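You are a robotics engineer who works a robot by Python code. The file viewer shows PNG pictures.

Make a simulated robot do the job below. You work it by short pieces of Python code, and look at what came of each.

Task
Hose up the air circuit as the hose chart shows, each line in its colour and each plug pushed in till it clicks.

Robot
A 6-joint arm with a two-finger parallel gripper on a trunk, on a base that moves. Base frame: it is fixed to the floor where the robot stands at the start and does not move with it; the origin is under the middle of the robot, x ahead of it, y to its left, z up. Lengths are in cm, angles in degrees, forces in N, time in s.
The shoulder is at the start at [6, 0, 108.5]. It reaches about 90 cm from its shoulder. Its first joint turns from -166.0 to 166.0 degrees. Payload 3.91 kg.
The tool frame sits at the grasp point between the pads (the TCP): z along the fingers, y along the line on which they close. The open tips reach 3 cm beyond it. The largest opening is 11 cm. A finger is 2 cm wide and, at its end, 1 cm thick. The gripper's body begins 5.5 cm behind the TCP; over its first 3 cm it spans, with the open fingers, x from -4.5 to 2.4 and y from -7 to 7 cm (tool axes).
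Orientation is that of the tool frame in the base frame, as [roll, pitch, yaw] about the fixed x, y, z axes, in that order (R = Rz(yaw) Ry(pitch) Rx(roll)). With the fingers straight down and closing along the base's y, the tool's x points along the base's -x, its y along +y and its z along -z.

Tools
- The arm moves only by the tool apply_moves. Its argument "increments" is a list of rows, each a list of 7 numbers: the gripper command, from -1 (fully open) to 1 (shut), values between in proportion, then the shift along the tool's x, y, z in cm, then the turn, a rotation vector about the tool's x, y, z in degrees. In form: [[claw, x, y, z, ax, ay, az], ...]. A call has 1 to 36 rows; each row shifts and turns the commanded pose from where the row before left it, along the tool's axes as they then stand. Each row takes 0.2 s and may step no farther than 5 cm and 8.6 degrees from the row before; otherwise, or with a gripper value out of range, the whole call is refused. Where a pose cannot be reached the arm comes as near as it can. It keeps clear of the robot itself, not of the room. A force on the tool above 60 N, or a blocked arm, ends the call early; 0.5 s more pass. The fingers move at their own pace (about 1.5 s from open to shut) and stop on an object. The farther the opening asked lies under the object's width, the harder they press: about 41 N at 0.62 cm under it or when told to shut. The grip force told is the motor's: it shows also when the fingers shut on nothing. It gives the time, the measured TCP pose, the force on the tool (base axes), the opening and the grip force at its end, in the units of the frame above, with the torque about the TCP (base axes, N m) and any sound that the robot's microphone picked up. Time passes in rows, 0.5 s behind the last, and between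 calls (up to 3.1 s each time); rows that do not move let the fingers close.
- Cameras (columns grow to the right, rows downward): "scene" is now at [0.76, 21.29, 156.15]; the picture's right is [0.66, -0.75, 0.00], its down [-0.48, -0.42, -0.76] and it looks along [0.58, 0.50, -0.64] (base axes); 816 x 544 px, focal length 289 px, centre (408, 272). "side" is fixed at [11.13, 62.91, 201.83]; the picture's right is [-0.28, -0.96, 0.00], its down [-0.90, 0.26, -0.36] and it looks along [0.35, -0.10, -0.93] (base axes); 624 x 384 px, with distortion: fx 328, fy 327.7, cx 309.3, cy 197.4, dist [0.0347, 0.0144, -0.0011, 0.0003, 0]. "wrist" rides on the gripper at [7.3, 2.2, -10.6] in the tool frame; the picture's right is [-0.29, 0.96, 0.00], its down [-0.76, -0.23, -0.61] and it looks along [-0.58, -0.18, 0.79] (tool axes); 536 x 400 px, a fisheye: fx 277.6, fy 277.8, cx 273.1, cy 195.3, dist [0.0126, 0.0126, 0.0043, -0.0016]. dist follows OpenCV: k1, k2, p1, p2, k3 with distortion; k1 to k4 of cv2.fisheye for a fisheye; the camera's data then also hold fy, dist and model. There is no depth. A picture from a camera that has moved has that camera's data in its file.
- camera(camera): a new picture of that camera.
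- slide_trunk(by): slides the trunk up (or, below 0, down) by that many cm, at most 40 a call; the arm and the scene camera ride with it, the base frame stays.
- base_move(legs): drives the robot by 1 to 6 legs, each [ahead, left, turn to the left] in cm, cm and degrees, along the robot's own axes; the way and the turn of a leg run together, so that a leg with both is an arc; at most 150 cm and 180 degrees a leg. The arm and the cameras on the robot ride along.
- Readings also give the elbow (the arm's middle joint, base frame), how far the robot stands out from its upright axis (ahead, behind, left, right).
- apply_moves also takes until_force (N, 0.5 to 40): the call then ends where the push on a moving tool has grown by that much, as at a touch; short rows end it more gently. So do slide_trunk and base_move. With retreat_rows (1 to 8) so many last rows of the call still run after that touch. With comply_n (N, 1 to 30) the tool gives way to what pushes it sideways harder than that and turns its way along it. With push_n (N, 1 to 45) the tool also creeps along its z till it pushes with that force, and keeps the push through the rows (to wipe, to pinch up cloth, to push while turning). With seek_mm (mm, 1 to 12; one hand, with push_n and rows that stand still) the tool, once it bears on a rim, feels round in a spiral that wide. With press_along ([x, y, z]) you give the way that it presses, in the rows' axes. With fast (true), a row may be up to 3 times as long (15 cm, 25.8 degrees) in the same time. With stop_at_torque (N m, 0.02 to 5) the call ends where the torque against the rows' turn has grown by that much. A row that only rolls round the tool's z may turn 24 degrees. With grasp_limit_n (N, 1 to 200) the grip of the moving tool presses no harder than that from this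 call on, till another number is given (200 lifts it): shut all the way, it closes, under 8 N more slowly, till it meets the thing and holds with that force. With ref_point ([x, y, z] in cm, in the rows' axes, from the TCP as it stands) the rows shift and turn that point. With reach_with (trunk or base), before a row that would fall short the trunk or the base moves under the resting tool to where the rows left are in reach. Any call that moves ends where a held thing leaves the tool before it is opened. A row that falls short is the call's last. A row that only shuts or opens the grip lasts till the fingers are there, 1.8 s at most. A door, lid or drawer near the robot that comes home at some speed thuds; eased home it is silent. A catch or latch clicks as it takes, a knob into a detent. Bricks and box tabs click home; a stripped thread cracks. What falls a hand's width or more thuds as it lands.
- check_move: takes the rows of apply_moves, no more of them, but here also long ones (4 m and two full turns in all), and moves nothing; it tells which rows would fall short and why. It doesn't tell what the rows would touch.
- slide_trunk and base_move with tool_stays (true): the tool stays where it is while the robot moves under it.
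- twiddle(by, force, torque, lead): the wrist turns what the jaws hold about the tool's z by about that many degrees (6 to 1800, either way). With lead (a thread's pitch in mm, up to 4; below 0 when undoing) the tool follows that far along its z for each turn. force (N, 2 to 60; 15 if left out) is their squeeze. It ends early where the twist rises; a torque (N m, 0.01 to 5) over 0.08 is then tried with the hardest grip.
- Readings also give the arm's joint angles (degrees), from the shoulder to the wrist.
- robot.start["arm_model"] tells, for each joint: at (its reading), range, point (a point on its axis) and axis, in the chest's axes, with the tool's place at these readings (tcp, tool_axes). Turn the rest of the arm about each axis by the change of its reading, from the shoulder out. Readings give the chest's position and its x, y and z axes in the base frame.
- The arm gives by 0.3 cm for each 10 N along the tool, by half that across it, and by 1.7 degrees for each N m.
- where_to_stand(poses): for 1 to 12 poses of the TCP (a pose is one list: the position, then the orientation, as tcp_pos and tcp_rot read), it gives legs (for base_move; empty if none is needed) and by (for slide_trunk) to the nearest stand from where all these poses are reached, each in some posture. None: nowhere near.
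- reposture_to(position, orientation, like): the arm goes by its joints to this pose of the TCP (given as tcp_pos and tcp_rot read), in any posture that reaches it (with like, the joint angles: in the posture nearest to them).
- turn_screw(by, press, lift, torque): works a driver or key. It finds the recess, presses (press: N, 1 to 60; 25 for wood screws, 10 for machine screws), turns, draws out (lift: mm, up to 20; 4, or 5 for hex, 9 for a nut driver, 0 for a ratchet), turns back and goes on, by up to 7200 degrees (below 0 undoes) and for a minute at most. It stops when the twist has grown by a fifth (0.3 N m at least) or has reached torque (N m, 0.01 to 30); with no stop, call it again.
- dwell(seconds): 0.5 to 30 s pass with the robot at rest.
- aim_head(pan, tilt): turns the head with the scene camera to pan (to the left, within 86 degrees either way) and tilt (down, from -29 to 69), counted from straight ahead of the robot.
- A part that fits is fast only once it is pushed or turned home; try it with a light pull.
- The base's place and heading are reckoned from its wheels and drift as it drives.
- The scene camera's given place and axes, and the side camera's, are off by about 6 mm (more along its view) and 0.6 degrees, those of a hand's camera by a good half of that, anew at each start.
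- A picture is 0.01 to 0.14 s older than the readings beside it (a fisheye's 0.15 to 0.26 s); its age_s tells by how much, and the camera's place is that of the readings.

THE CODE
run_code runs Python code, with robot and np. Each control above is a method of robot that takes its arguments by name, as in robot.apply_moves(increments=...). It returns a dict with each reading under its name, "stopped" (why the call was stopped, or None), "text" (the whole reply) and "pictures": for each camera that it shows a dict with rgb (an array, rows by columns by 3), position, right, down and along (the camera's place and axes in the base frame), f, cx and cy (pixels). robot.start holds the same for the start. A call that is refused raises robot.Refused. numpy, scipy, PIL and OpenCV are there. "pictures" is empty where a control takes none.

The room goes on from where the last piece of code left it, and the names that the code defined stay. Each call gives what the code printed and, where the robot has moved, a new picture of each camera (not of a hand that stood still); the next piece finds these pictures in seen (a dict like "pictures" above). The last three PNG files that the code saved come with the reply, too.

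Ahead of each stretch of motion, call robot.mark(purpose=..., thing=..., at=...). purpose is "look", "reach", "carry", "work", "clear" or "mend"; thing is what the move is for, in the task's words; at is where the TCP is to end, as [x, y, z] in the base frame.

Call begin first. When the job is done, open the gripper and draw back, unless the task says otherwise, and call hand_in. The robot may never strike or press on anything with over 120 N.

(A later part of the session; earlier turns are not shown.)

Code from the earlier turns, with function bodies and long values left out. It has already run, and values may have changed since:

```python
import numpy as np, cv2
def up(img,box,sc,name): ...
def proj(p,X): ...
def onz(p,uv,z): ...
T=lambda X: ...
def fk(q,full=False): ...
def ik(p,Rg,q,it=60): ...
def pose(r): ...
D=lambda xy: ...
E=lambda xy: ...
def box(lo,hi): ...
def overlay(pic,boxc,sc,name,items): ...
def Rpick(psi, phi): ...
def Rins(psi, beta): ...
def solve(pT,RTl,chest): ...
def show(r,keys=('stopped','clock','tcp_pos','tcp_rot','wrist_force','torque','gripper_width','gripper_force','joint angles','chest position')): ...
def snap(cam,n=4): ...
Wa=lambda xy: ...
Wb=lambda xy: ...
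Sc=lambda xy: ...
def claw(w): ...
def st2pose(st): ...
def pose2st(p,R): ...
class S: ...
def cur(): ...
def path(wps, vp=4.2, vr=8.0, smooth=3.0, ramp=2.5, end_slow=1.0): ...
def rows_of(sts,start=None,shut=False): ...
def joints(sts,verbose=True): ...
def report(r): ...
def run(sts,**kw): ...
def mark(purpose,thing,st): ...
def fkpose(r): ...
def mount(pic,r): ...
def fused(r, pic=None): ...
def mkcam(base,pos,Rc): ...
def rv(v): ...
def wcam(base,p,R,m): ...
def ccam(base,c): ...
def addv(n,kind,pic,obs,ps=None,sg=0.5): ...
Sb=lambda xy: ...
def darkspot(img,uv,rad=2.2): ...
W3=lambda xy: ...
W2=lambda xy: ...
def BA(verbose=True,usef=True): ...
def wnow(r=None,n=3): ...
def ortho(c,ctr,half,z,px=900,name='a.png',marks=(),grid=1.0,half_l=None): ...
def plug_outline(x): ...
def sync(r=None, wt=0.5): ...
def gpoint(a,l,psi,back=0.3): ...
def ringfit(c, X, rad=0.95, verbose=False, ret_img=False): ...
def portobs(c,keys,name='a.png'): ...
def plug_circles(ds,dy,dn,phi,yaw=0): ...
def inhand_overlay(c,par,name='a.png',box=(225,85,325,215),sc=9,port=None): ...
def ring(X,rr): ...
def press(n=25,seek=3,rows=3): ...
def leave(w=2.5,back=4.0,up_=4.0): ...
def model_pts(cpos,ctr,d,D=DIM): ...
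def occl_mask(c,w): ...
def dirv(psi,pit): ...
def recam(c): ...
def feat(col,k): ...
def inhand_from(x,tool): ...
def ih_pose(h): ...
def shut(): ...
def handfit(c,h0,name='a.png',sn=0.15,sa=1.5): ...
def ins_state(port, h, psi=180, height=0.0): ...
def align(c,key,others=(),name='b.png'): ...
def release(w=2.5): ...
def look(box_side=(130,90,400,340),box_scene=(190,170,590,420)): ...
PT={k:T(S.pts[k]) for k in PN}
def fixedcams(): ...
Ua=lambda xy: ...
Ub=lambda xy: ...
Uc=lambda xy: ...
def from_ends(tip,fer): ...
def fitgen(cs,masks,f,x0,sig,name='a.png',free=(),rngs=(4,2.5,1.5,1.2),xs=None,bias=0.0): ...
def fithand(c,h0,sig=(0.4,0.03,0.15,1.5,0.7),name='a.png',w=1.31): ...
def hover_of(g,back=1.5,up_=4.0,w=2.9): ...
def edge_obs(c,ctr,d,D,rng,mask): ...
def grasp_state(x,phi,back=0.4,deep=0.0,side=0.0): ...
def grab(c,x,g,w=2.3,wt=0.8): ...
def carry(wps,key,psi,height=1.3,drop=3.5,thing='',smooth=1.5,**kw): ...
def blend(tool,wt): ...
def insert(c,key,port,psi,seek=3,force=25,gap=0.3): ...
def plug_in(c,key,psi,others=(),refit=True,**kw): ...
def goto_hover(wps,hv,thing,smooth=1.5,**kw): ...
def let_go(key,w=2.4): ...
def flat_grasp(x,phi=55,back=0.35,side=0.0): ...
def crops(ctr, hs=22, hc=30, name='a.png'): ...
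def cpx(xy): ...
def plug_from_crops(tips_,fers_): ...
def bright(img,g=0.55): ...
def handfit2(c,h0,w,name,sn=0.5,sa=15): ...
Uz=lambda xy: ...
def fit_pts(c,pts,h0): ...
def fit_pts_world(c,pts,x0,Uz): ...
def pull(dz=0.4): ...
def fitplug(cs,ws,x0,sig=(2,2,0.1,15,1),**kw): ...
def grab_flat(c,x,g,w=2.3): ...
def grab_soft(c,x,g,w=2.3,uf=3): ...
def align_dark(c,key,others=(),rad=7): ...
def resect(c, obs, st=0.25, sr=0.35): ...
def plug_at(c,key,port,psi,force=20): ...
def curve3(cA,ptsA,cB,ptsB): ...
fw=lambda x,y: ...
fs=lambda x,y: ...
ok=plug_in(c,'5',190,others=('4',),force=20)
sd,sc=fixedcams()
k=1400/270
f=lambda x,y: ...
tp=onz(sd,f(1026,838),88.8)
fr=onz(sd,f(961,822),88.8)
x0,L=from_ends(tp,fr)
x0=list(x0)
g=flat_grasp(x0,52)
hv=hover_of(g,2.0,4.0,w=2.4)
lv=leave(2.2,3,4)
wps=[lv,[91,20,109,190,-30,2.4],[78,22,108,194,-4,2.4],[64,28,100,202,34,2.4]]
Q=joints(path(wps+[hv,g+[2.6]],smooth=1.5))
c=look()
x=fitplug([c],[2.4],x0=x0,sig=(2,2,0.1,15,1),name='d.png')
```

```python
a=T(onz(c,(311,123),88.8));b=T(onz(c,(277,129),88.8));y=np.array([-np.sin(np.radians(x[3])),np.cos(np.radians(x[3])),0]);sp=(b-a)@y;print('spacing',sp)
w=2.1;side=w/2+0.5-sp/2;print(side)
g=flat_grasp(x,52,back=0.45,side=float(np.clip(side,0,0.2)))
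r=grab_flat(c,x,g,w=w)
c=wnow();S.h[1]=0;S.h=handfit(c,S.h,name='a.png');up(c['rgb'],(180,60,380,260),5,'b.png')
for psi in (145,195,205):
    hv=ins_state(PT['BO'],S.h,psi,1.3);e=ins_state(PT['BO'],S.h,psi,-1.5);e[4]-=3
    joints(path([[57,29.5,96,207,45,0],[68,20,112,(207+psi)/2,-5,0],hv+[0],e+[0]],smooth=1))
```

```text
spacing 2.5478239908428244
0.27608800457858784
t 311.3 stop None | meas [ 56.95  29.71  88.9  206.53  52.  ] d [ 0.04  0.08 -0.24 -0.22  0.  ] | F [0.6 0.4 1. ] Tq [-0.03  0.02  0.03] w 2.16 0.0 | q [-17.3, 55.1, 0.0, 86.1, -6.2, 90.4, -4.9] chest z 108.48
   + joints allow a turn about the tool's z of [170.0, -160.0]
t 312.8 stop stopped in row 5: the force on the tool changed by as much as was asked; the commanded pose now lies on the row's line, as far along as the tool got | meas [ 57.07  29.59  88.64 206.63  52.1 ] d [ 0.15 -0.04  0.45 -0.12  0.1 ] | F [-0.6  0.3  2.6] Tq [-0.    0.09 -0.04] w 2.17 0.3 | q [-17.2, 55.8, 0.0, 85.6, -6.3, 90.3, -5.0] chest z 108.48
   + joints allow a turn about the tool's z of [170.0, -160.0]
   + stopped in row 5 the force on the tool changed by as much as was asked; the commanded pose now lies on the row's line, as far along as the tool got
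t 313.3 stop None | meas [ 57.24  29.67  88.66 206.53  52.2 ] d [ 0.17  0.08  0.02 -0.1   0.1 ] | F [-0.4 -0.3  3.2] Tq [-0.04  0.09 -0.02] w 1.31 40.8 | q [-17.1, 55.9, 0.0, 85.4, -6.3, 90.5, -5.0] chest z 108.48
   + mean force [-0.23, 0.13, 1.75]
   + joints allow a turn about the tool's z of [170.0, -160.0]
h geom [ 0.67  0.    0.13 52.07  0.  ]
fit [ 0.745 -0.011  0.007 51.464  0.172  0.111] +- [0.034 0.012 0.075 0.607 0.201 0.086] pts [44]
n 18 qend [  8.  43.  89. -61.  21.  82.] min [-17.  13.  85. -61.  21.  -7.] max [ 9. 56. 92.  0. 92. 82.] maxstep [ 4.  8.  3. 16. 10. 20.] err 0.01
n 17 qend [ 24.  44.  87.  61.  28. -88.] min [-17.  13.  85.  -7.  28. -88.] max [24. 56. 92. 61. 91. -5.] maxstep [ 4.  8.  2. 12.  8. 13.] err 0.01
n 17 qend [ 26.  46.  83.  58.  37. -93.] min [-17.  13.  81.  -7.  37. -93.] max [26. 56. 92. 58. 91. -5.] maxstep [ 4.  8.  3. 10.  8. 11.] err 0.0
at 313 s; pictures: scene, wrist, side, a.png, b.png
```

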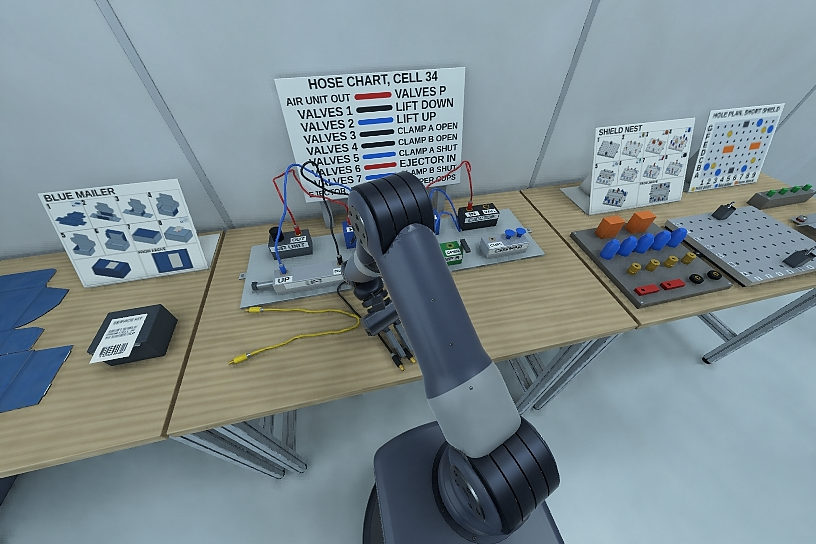

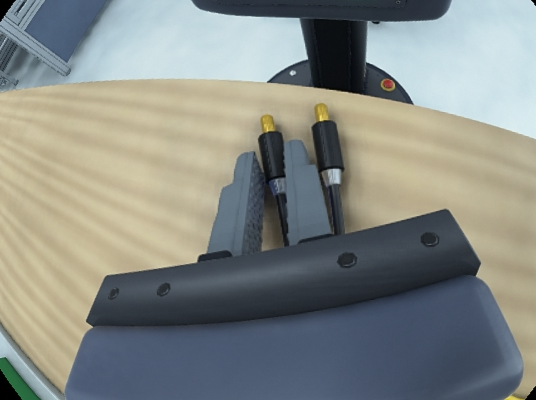

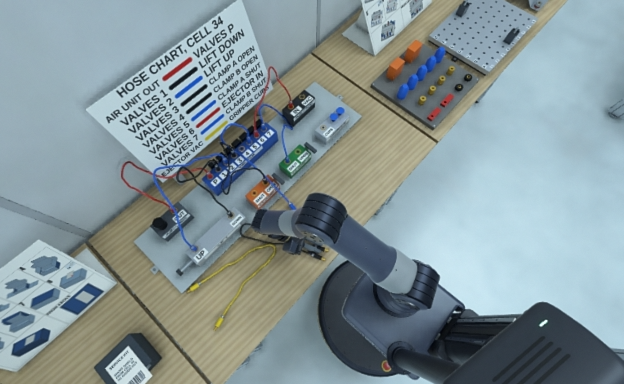

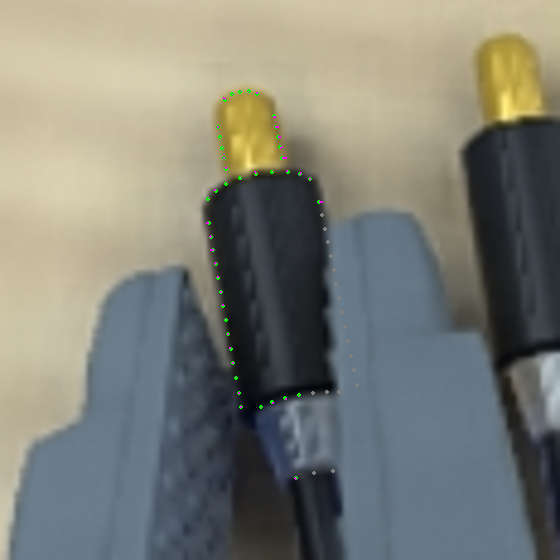

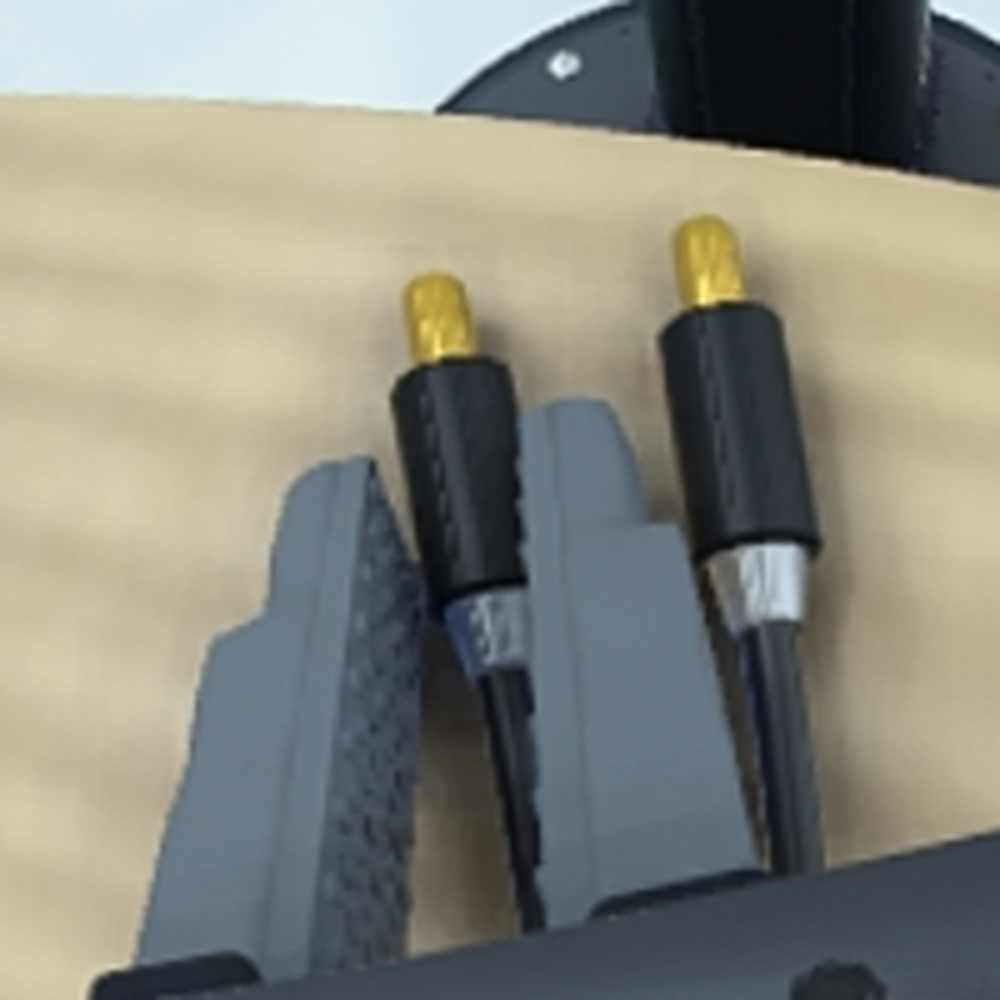

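```python
r=carry([[57.5,29.5,97,206,42],[63,22,117,203,-2],[78,11,111,199,-33]],'BO',198,drop=3,thing='black hose plug',smooth=2.0,vp=3.8)
c=look()
```

```text
n 20 qend [ 24.  41.  83.  47.  34. -76.] min [-17.   6.  83.  -6.  34. -76.] max [24. 56. 93. 47. 91. -5.] maxstep [5. 7. 2. 7. 7. 7.] err 0.0
t 318.2 stop None | meas [ 86.66   8.57  98.77 198.27 -38.8 ] d [-0.08 -0.17  0.11  0.27 -0.26] | F [-0.3 -0.1 -1. ] Tq [-0.03  0.03 -0.01] w 1.31 41.1 | q [24.2, 41.2, 0.0, 83.2, 47.6, 33.6, -76.4] chest z 108.47
   + joints allow a turn about the tool's z of [250.0, -90.0]
at 318 s; pictures: scene, wrist, side, a.png, b.png, c.png
```

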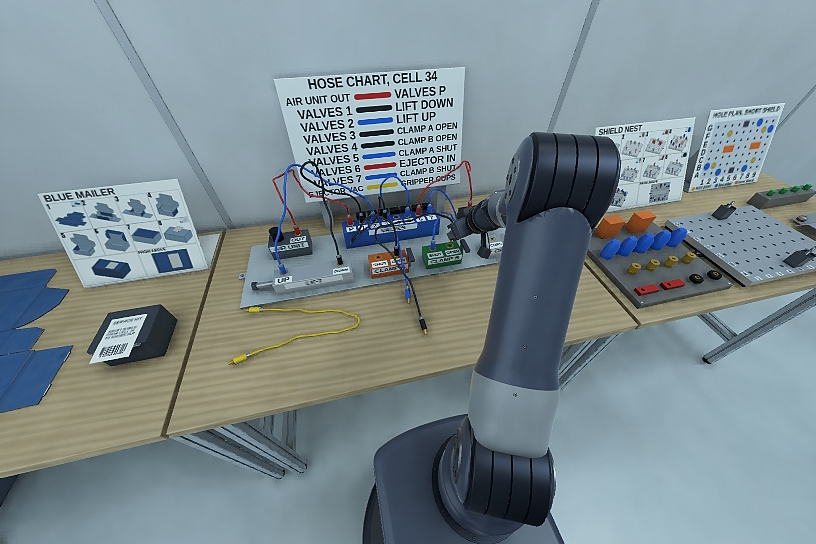

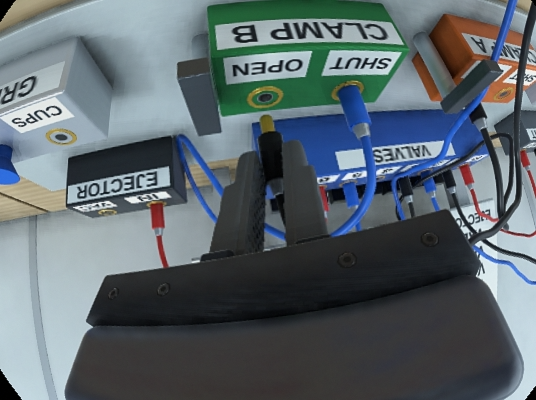

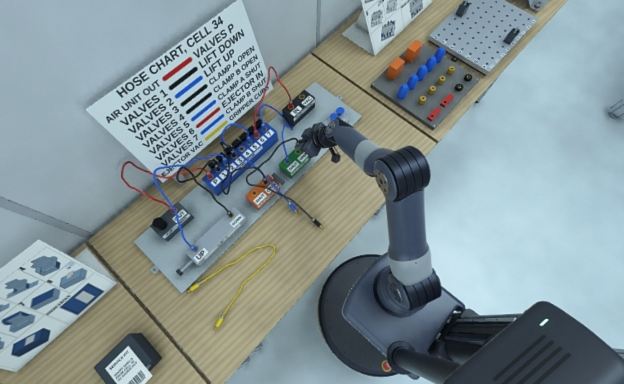

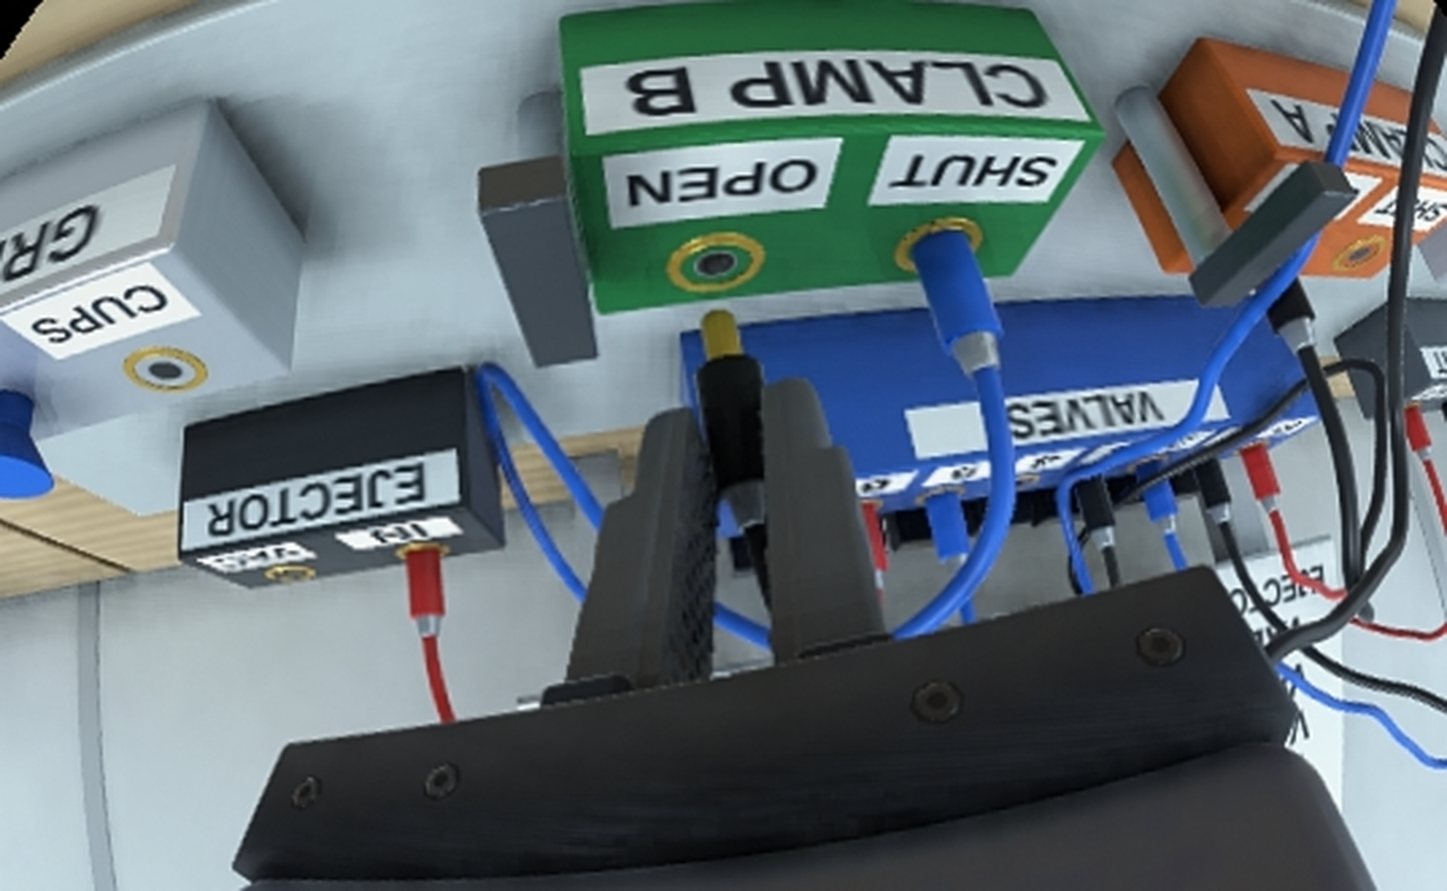

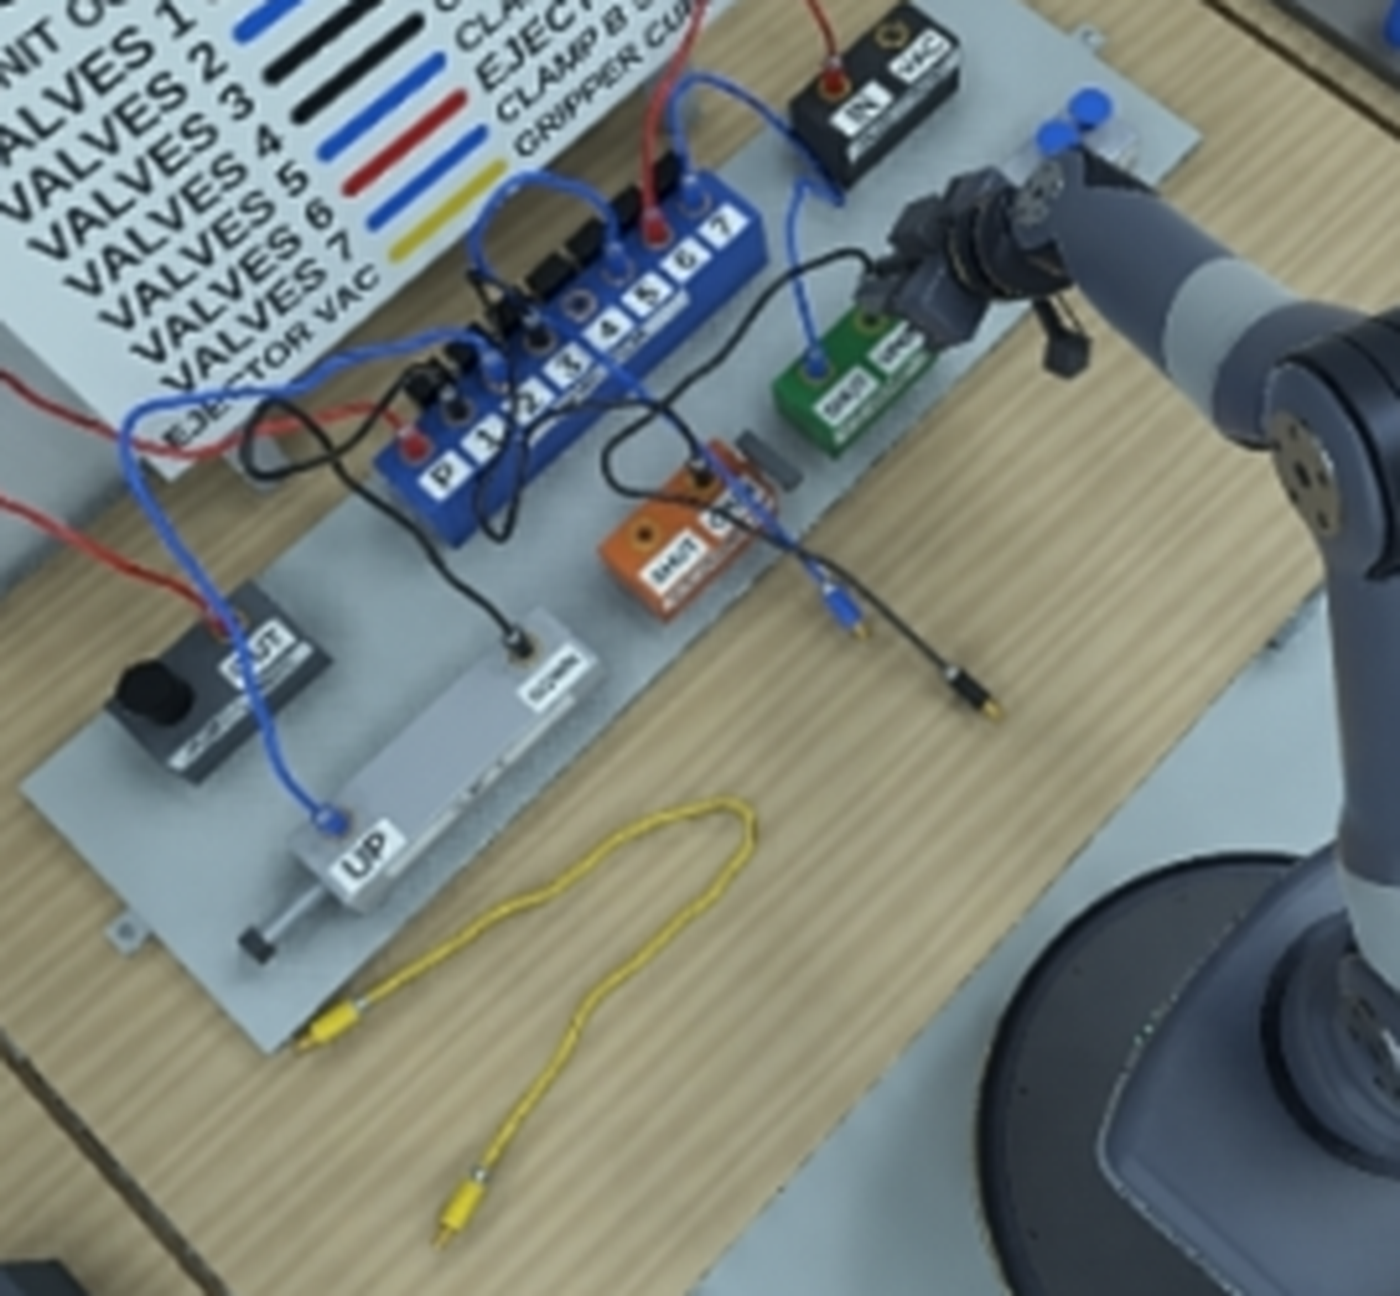

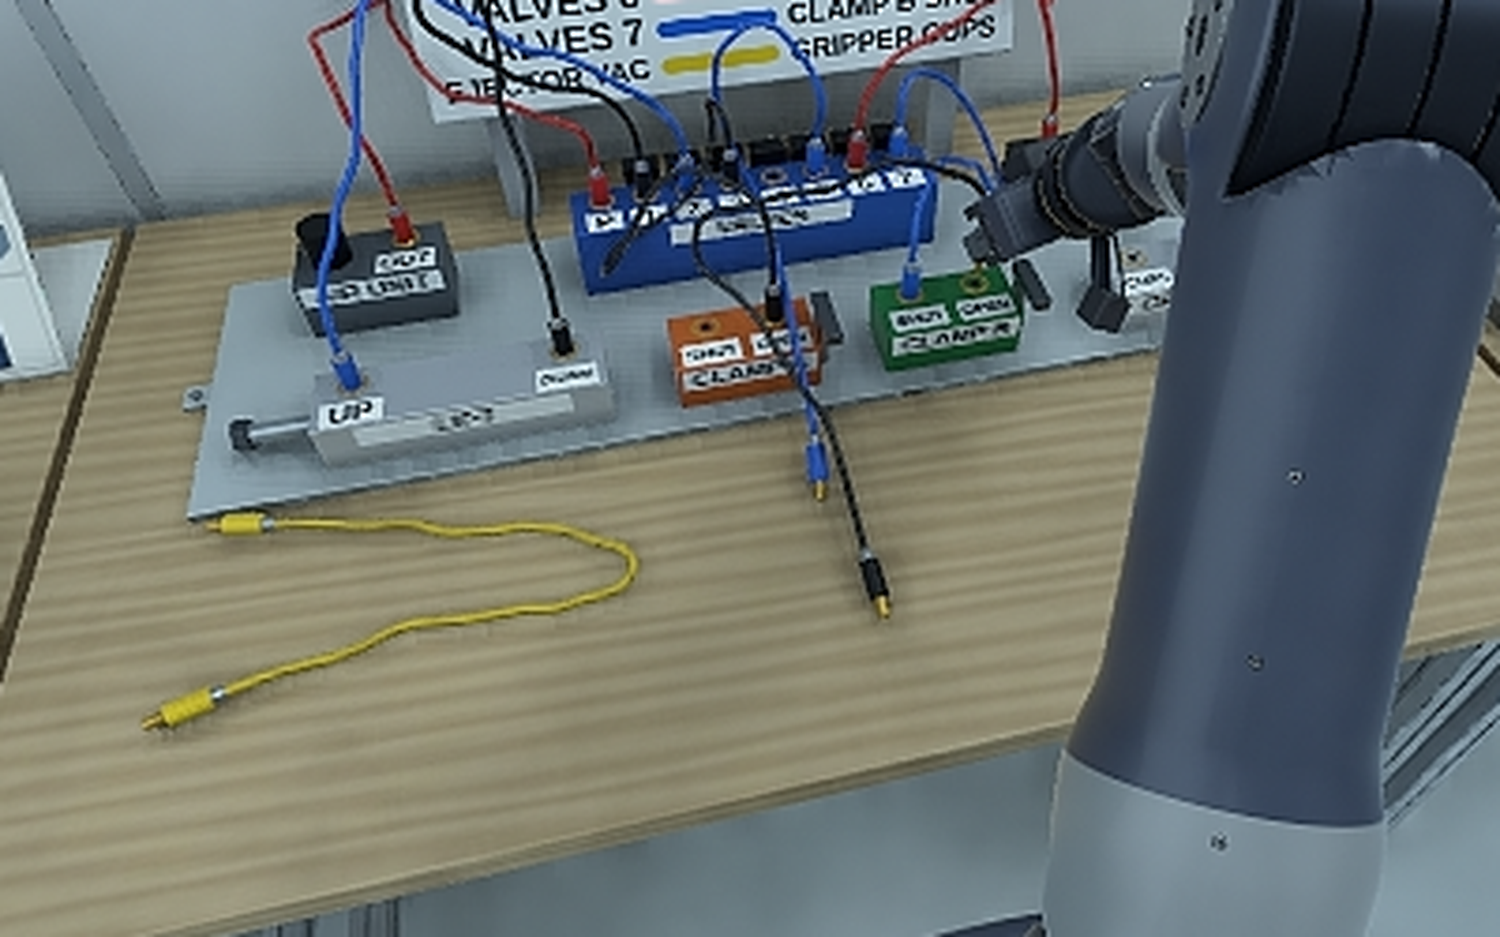

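```python
c=wnow()
S.h=handfit(c,S.h,name=None,sn=0.06,sa=0.6)
obs=portobs(c,['BO','CUPS','VAC'],name='d.png')
pc=proj(c,S.pts['CUPS'])[0]
F=resect(c,{'BO':(obs['BO'],0.3),'CUPS':(darkspot(c['rgb'],obs['CUPS'],5),1.2),'VAC':(obs['VAC'],1.0)},st=0.2,sr=0.25);d=F('BO')-PT['BO'];print(d)
assert np.abs(d[:2]).max()<0.35 and abs(d[2])<0.5
print(plug_at(c,'BO',F('BO'),198))
c=look()
crops([62.5,23,89.5],hs=18,hc=24,name='d.png')
```

```text
fit [ 0.742 -0.033  0.001 51.592 -0.09   0.037] +- [0.023 0.009 0.047 0.412 0.217 0.084] pts [44]
BO [264.7  97.5] [0.13 0.12] 46.9 0.99
CUPS [ 60.8 137. ] [ 0.26 -0.36] 51.5 1.0
VAC [107. 212.] [ 0.18 -0.06] 10.3 0.95
d [-0.14  0.07  0.2 ] [-0.04  0.11  0.02] sd [0.07 0.08 0.07 0.23 0.21 0.21]
{'BO': [-0.1, 0.0], 'CUPS': [1.2, -1.2], 'VAC': [-0.2, 0.8]}
[-0.15734155  0.06888237  0.20076317]
corr [-0.14  0.16 -0.9  -0.13  0.31]
t 319.0 stop None | meas [ 86.45   8.73  97.82 198.15 -38.3 ] d [-0.11 -0.11 -0.04  0.15  0.11] | F [-0.2  0.5 -0.2] Tq [0.01 0.02 0.01] w 1.31 40.8 | q [24.0, 41.9, 0.0, 83.7, 48.0, 33.1, -76.8] chest z 108.47
   + joints allow a turn about the tool's z of [250.0, -90.0]
t 323.9 stop stopped in row 3: it sank and bears again, or is held from two sides; the commanded pose is now the measured one | meas [ 86.61   8.85  95.98 198.07 -40.7 ] d [ 0.04  0.   -1.87  0.07 -2.29] | F [-0.9  0.3  2.4] Tq [-0.03  0.05  0.03] w 1.31 41.0 | q [24.5, 44.0, 0.0, 85.5, 57.7, 30.5, -87.3] chest z 108.45
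   + mean force [0.46, 0.36, 5.74]
   + joints allow a turn about the tool's z of [260.0, -80.0]
   + the tool went since the first touch [-0.07, -0.06, -0.67]
   + heard snap
   + stopped in row 3 it sank and bears again, or is held from two sides; the commanded pose is now the measured one
depth 1.57 lateral [0.04 0.  ] heard snap
t 324.3 stop None | meas [ 86.62   8.85  95.99 198.07 -40.6 ] d [ 0.01  0.   -0.31  0.    0.1 ] | F [-1.3  0.1 -3.3] Tq [-0.08  0.08  0.01] w 1.31 40.7 | q [24.5, 44.0, 0.0, 85.4, 57.3, 30.5, -86.9] chest z 108.46
   + joints allow a turn about the tool's z of [260.0, -80.0]
PULL rose 0.01 Fz -3.3
True
at 324 s; pictures: scene, wrist, side, b.png, c.png, d.png
```

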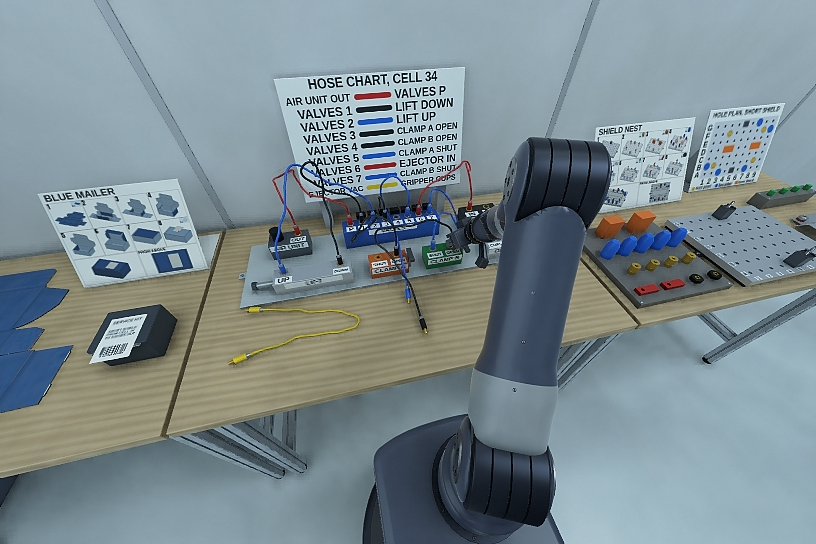

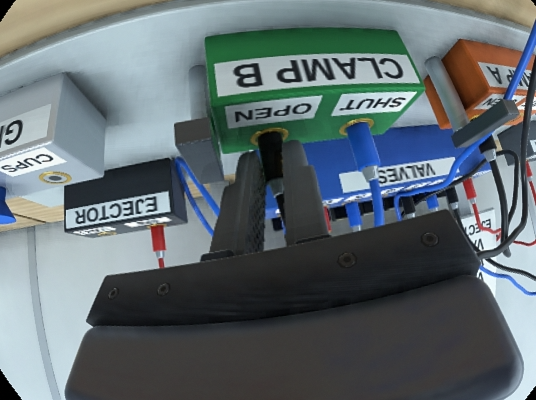

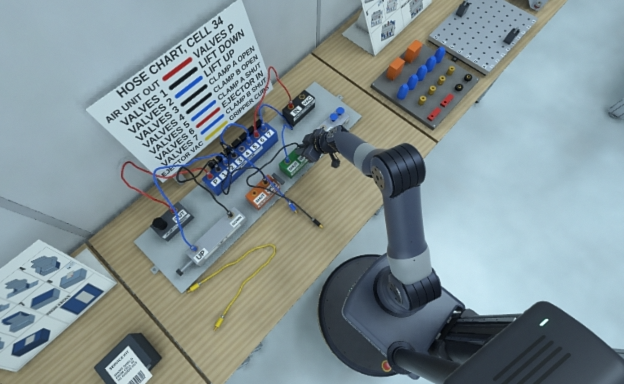

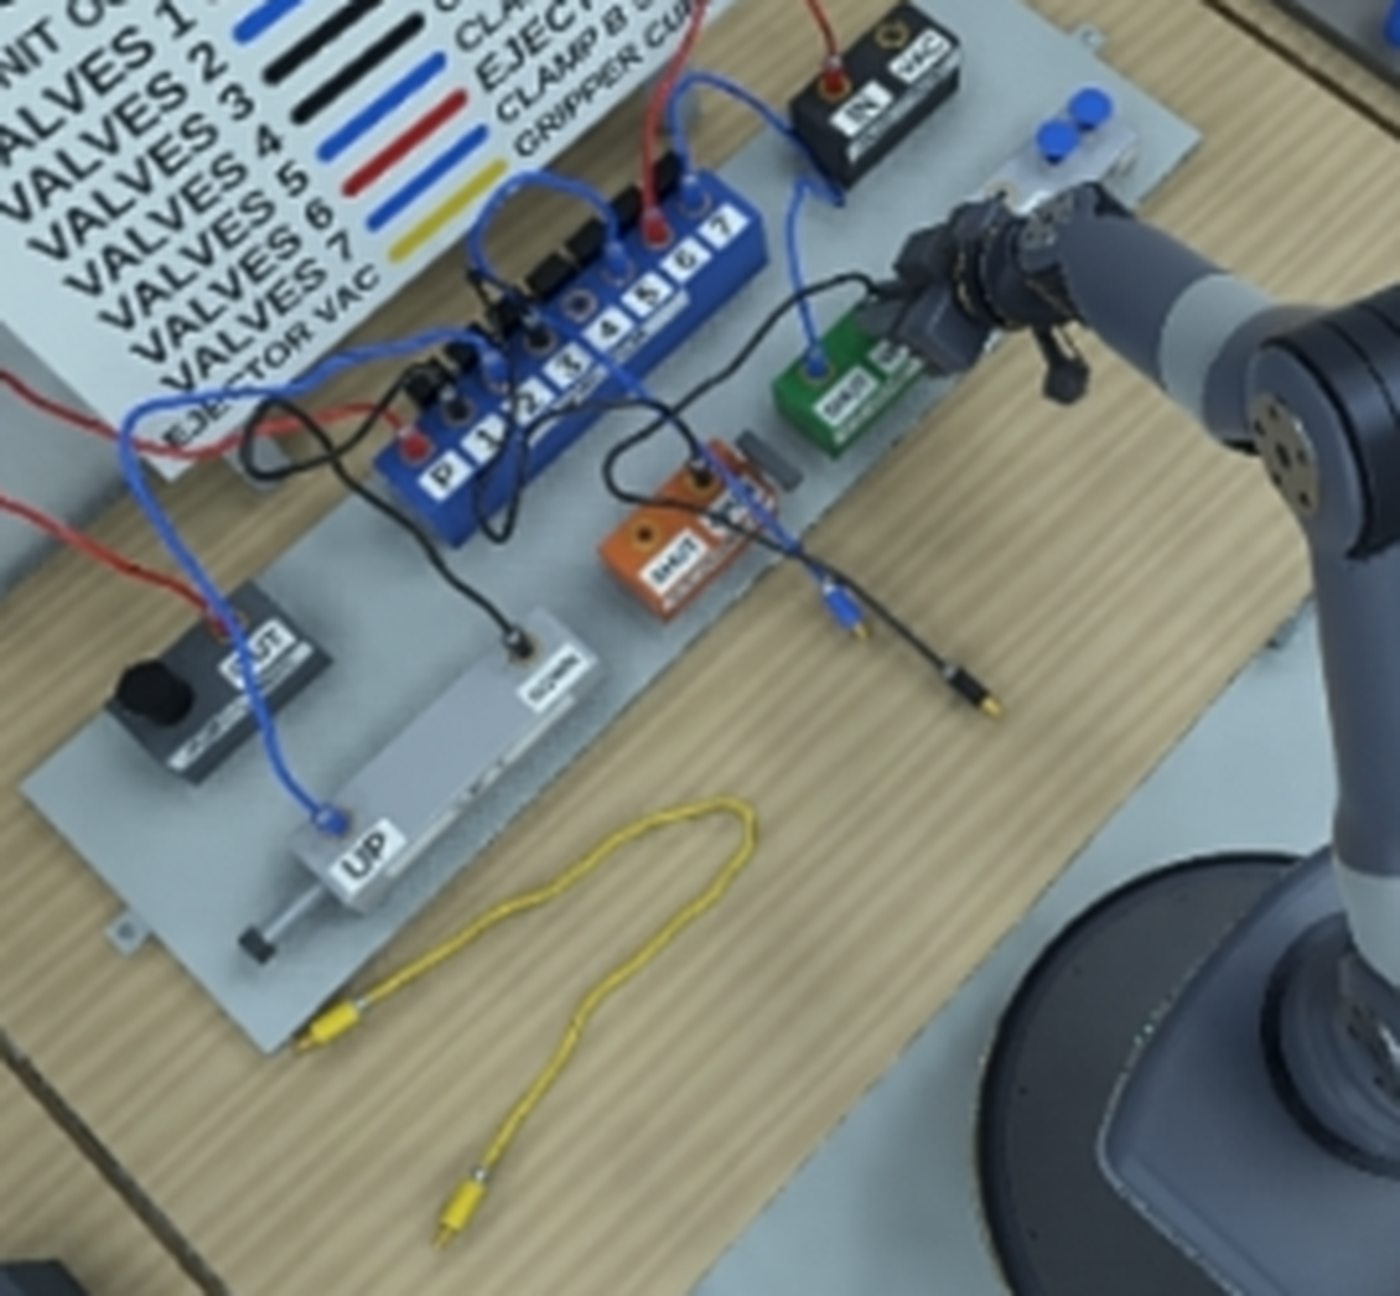

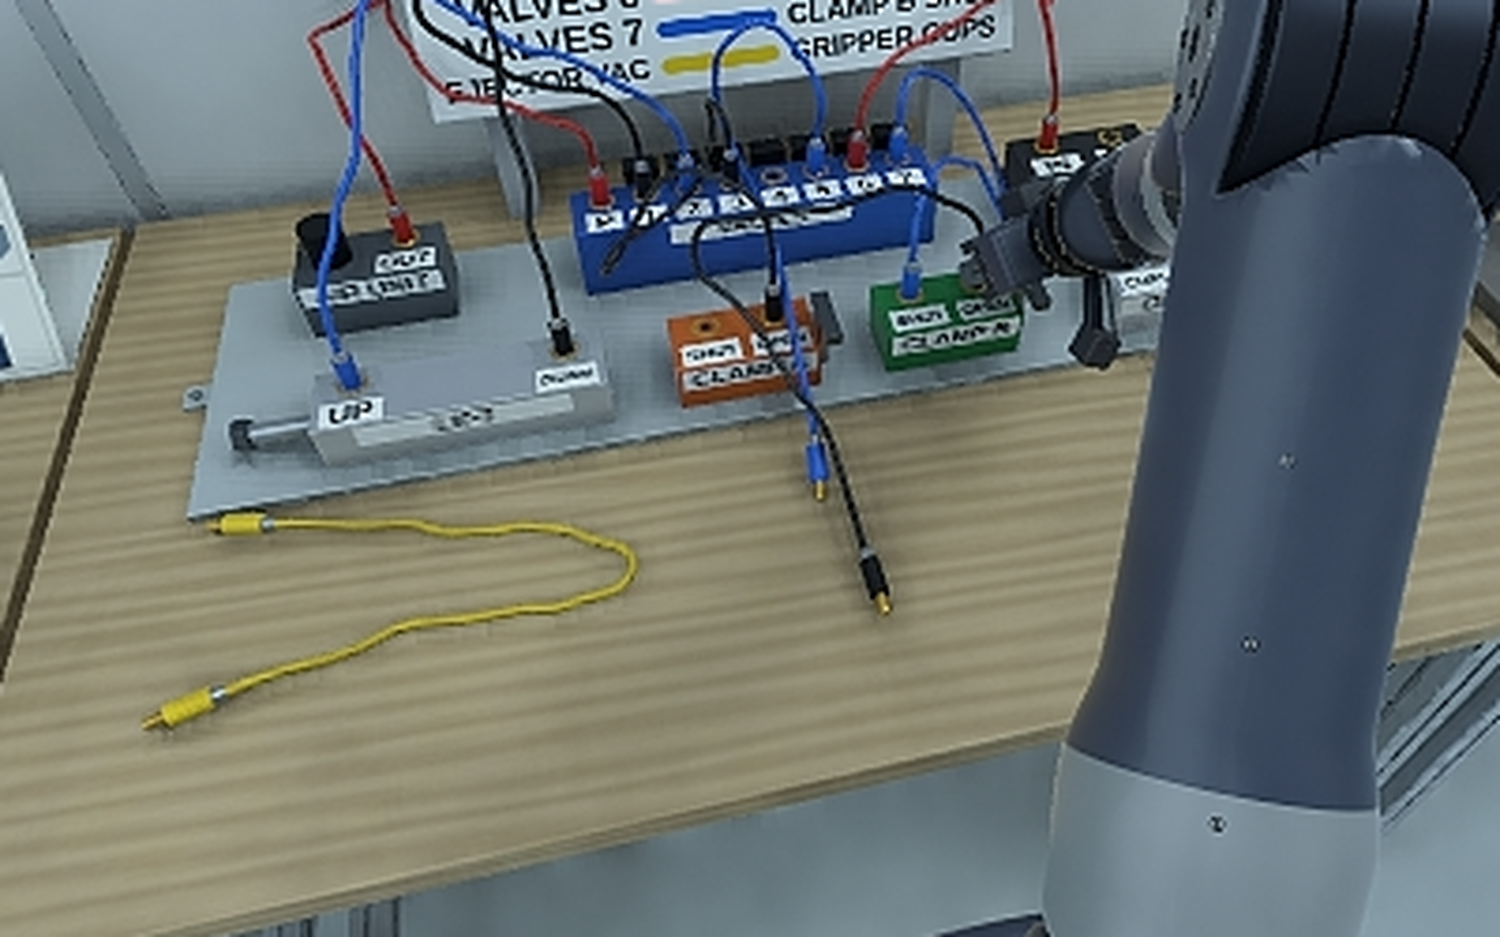

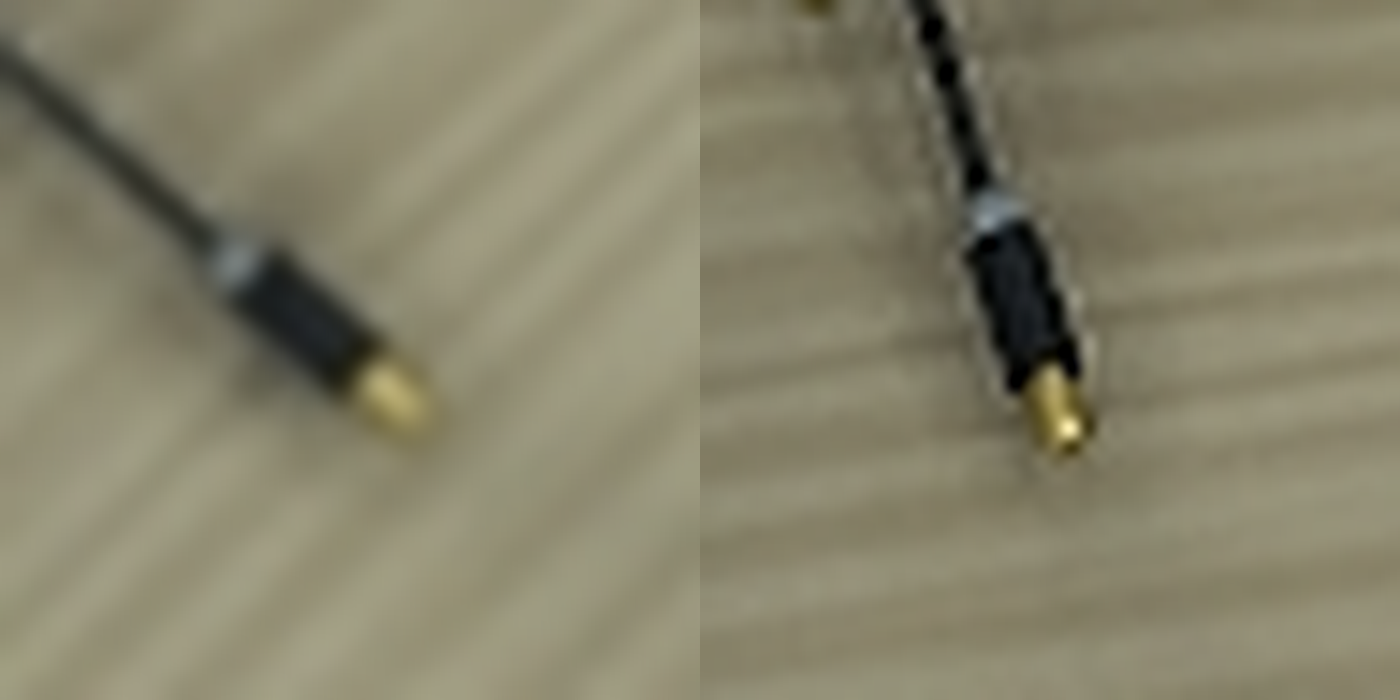

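```python
x0=plug_from_crops([(425,425),(1068,452)],[(238,265),(995,212)])
x0[2]=88.4+2.53*np.sin(np.radians(-x0[4]))
g=grasp_state(x0,31,back=0.4,deep=0.2);hv=hover_of(g,1.5,4.5,w=2.6);print(np.round(hv,1))
lv=leave(2.2,4,3);lv[4]=-37
wps=[lv,[73,9,104,194,-12,2.6],[64.5,18,101,188,18,2.6]]
joints(path(wps+[hv],smooth=1.5))
let_go('BO',2.2)
r=goto_hover(wps,hv,'far plug of the black hose from CLAMP B OPEN')
c=look()
x=fitplug([c],[2.6],x0=list(x0),sig=(1,1,0.3,10,6),name='d.png');print('tip-on-table z',88.4+2.53*np.sin(np.radians(-x[4])))
```

```text
[ 63.52  23.21  89.27 184.4  -16.85] len 4.56 [0.03 0.03 0.03 0.03]
[ 65.5  23.4  93.6 184.4  31.    2.6]
n 13 qend [-1. 45. 83. -1. 83. -2.] min [ -1.  25.  83.  -4.  30. -87.] max [26. 45. 90. 57. 83. -2.] maxstep [ 4.  7.  3. 15.  8. 15.] err 0.01
t 324.9 stop None | meas [ 86.6    8.76  96.07 198.17 -40.9 ] d [-0.01 -0.08 -0.23  0.1  -0.2 ] | F [ 0.5 -0.3 -0.8] Tq [0.02 0.02 0.03] w 2.23 0.2 | q [24.4, 43.9, 0.0, 85.4, 57.7, 30.4, -87.3] chest z 108.48
   + mean force [-0.43, -0.69, -0.84]
   + joints allow a turn about the tool's z of [260.0, -80.0]
n 13 qend [-1. 45. 83. -1. 83. -2.] min [ -1.  25.  83.  -4.  30. -87.] max [26. 45. 90. 58. 83. -2.] maxstep [ 4.  7.  3. 15.  8. 15.] err 0.01
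t 328.3 stop None | meas [ 65.52  23.75  93.78 184.38  31.2 ] d [ 0.07  0.38  0.22 -0.02  0.2 ] | F [-0.2  0.3 -0.2] Tq [ 0.01 -0.01  0.  ] w 2.63 0.1 | q [-0.9, 44.6, 0.0, 82.7, -0.9, 83.9, -1.6] chest z 108.47
   + joints allow a turn about the tool's z of [170.0, -170.0]
fit [ 63.968  23.224  89.043 182.612  -8.167   0.   ] +- [0.018 0.02  0.134 0.407 1.302 0.001] pts [62]
tip-on-table z 88.75939637268449
at 328 s; pictures: scene, wrist, side, b.png, c.png, d.png
```

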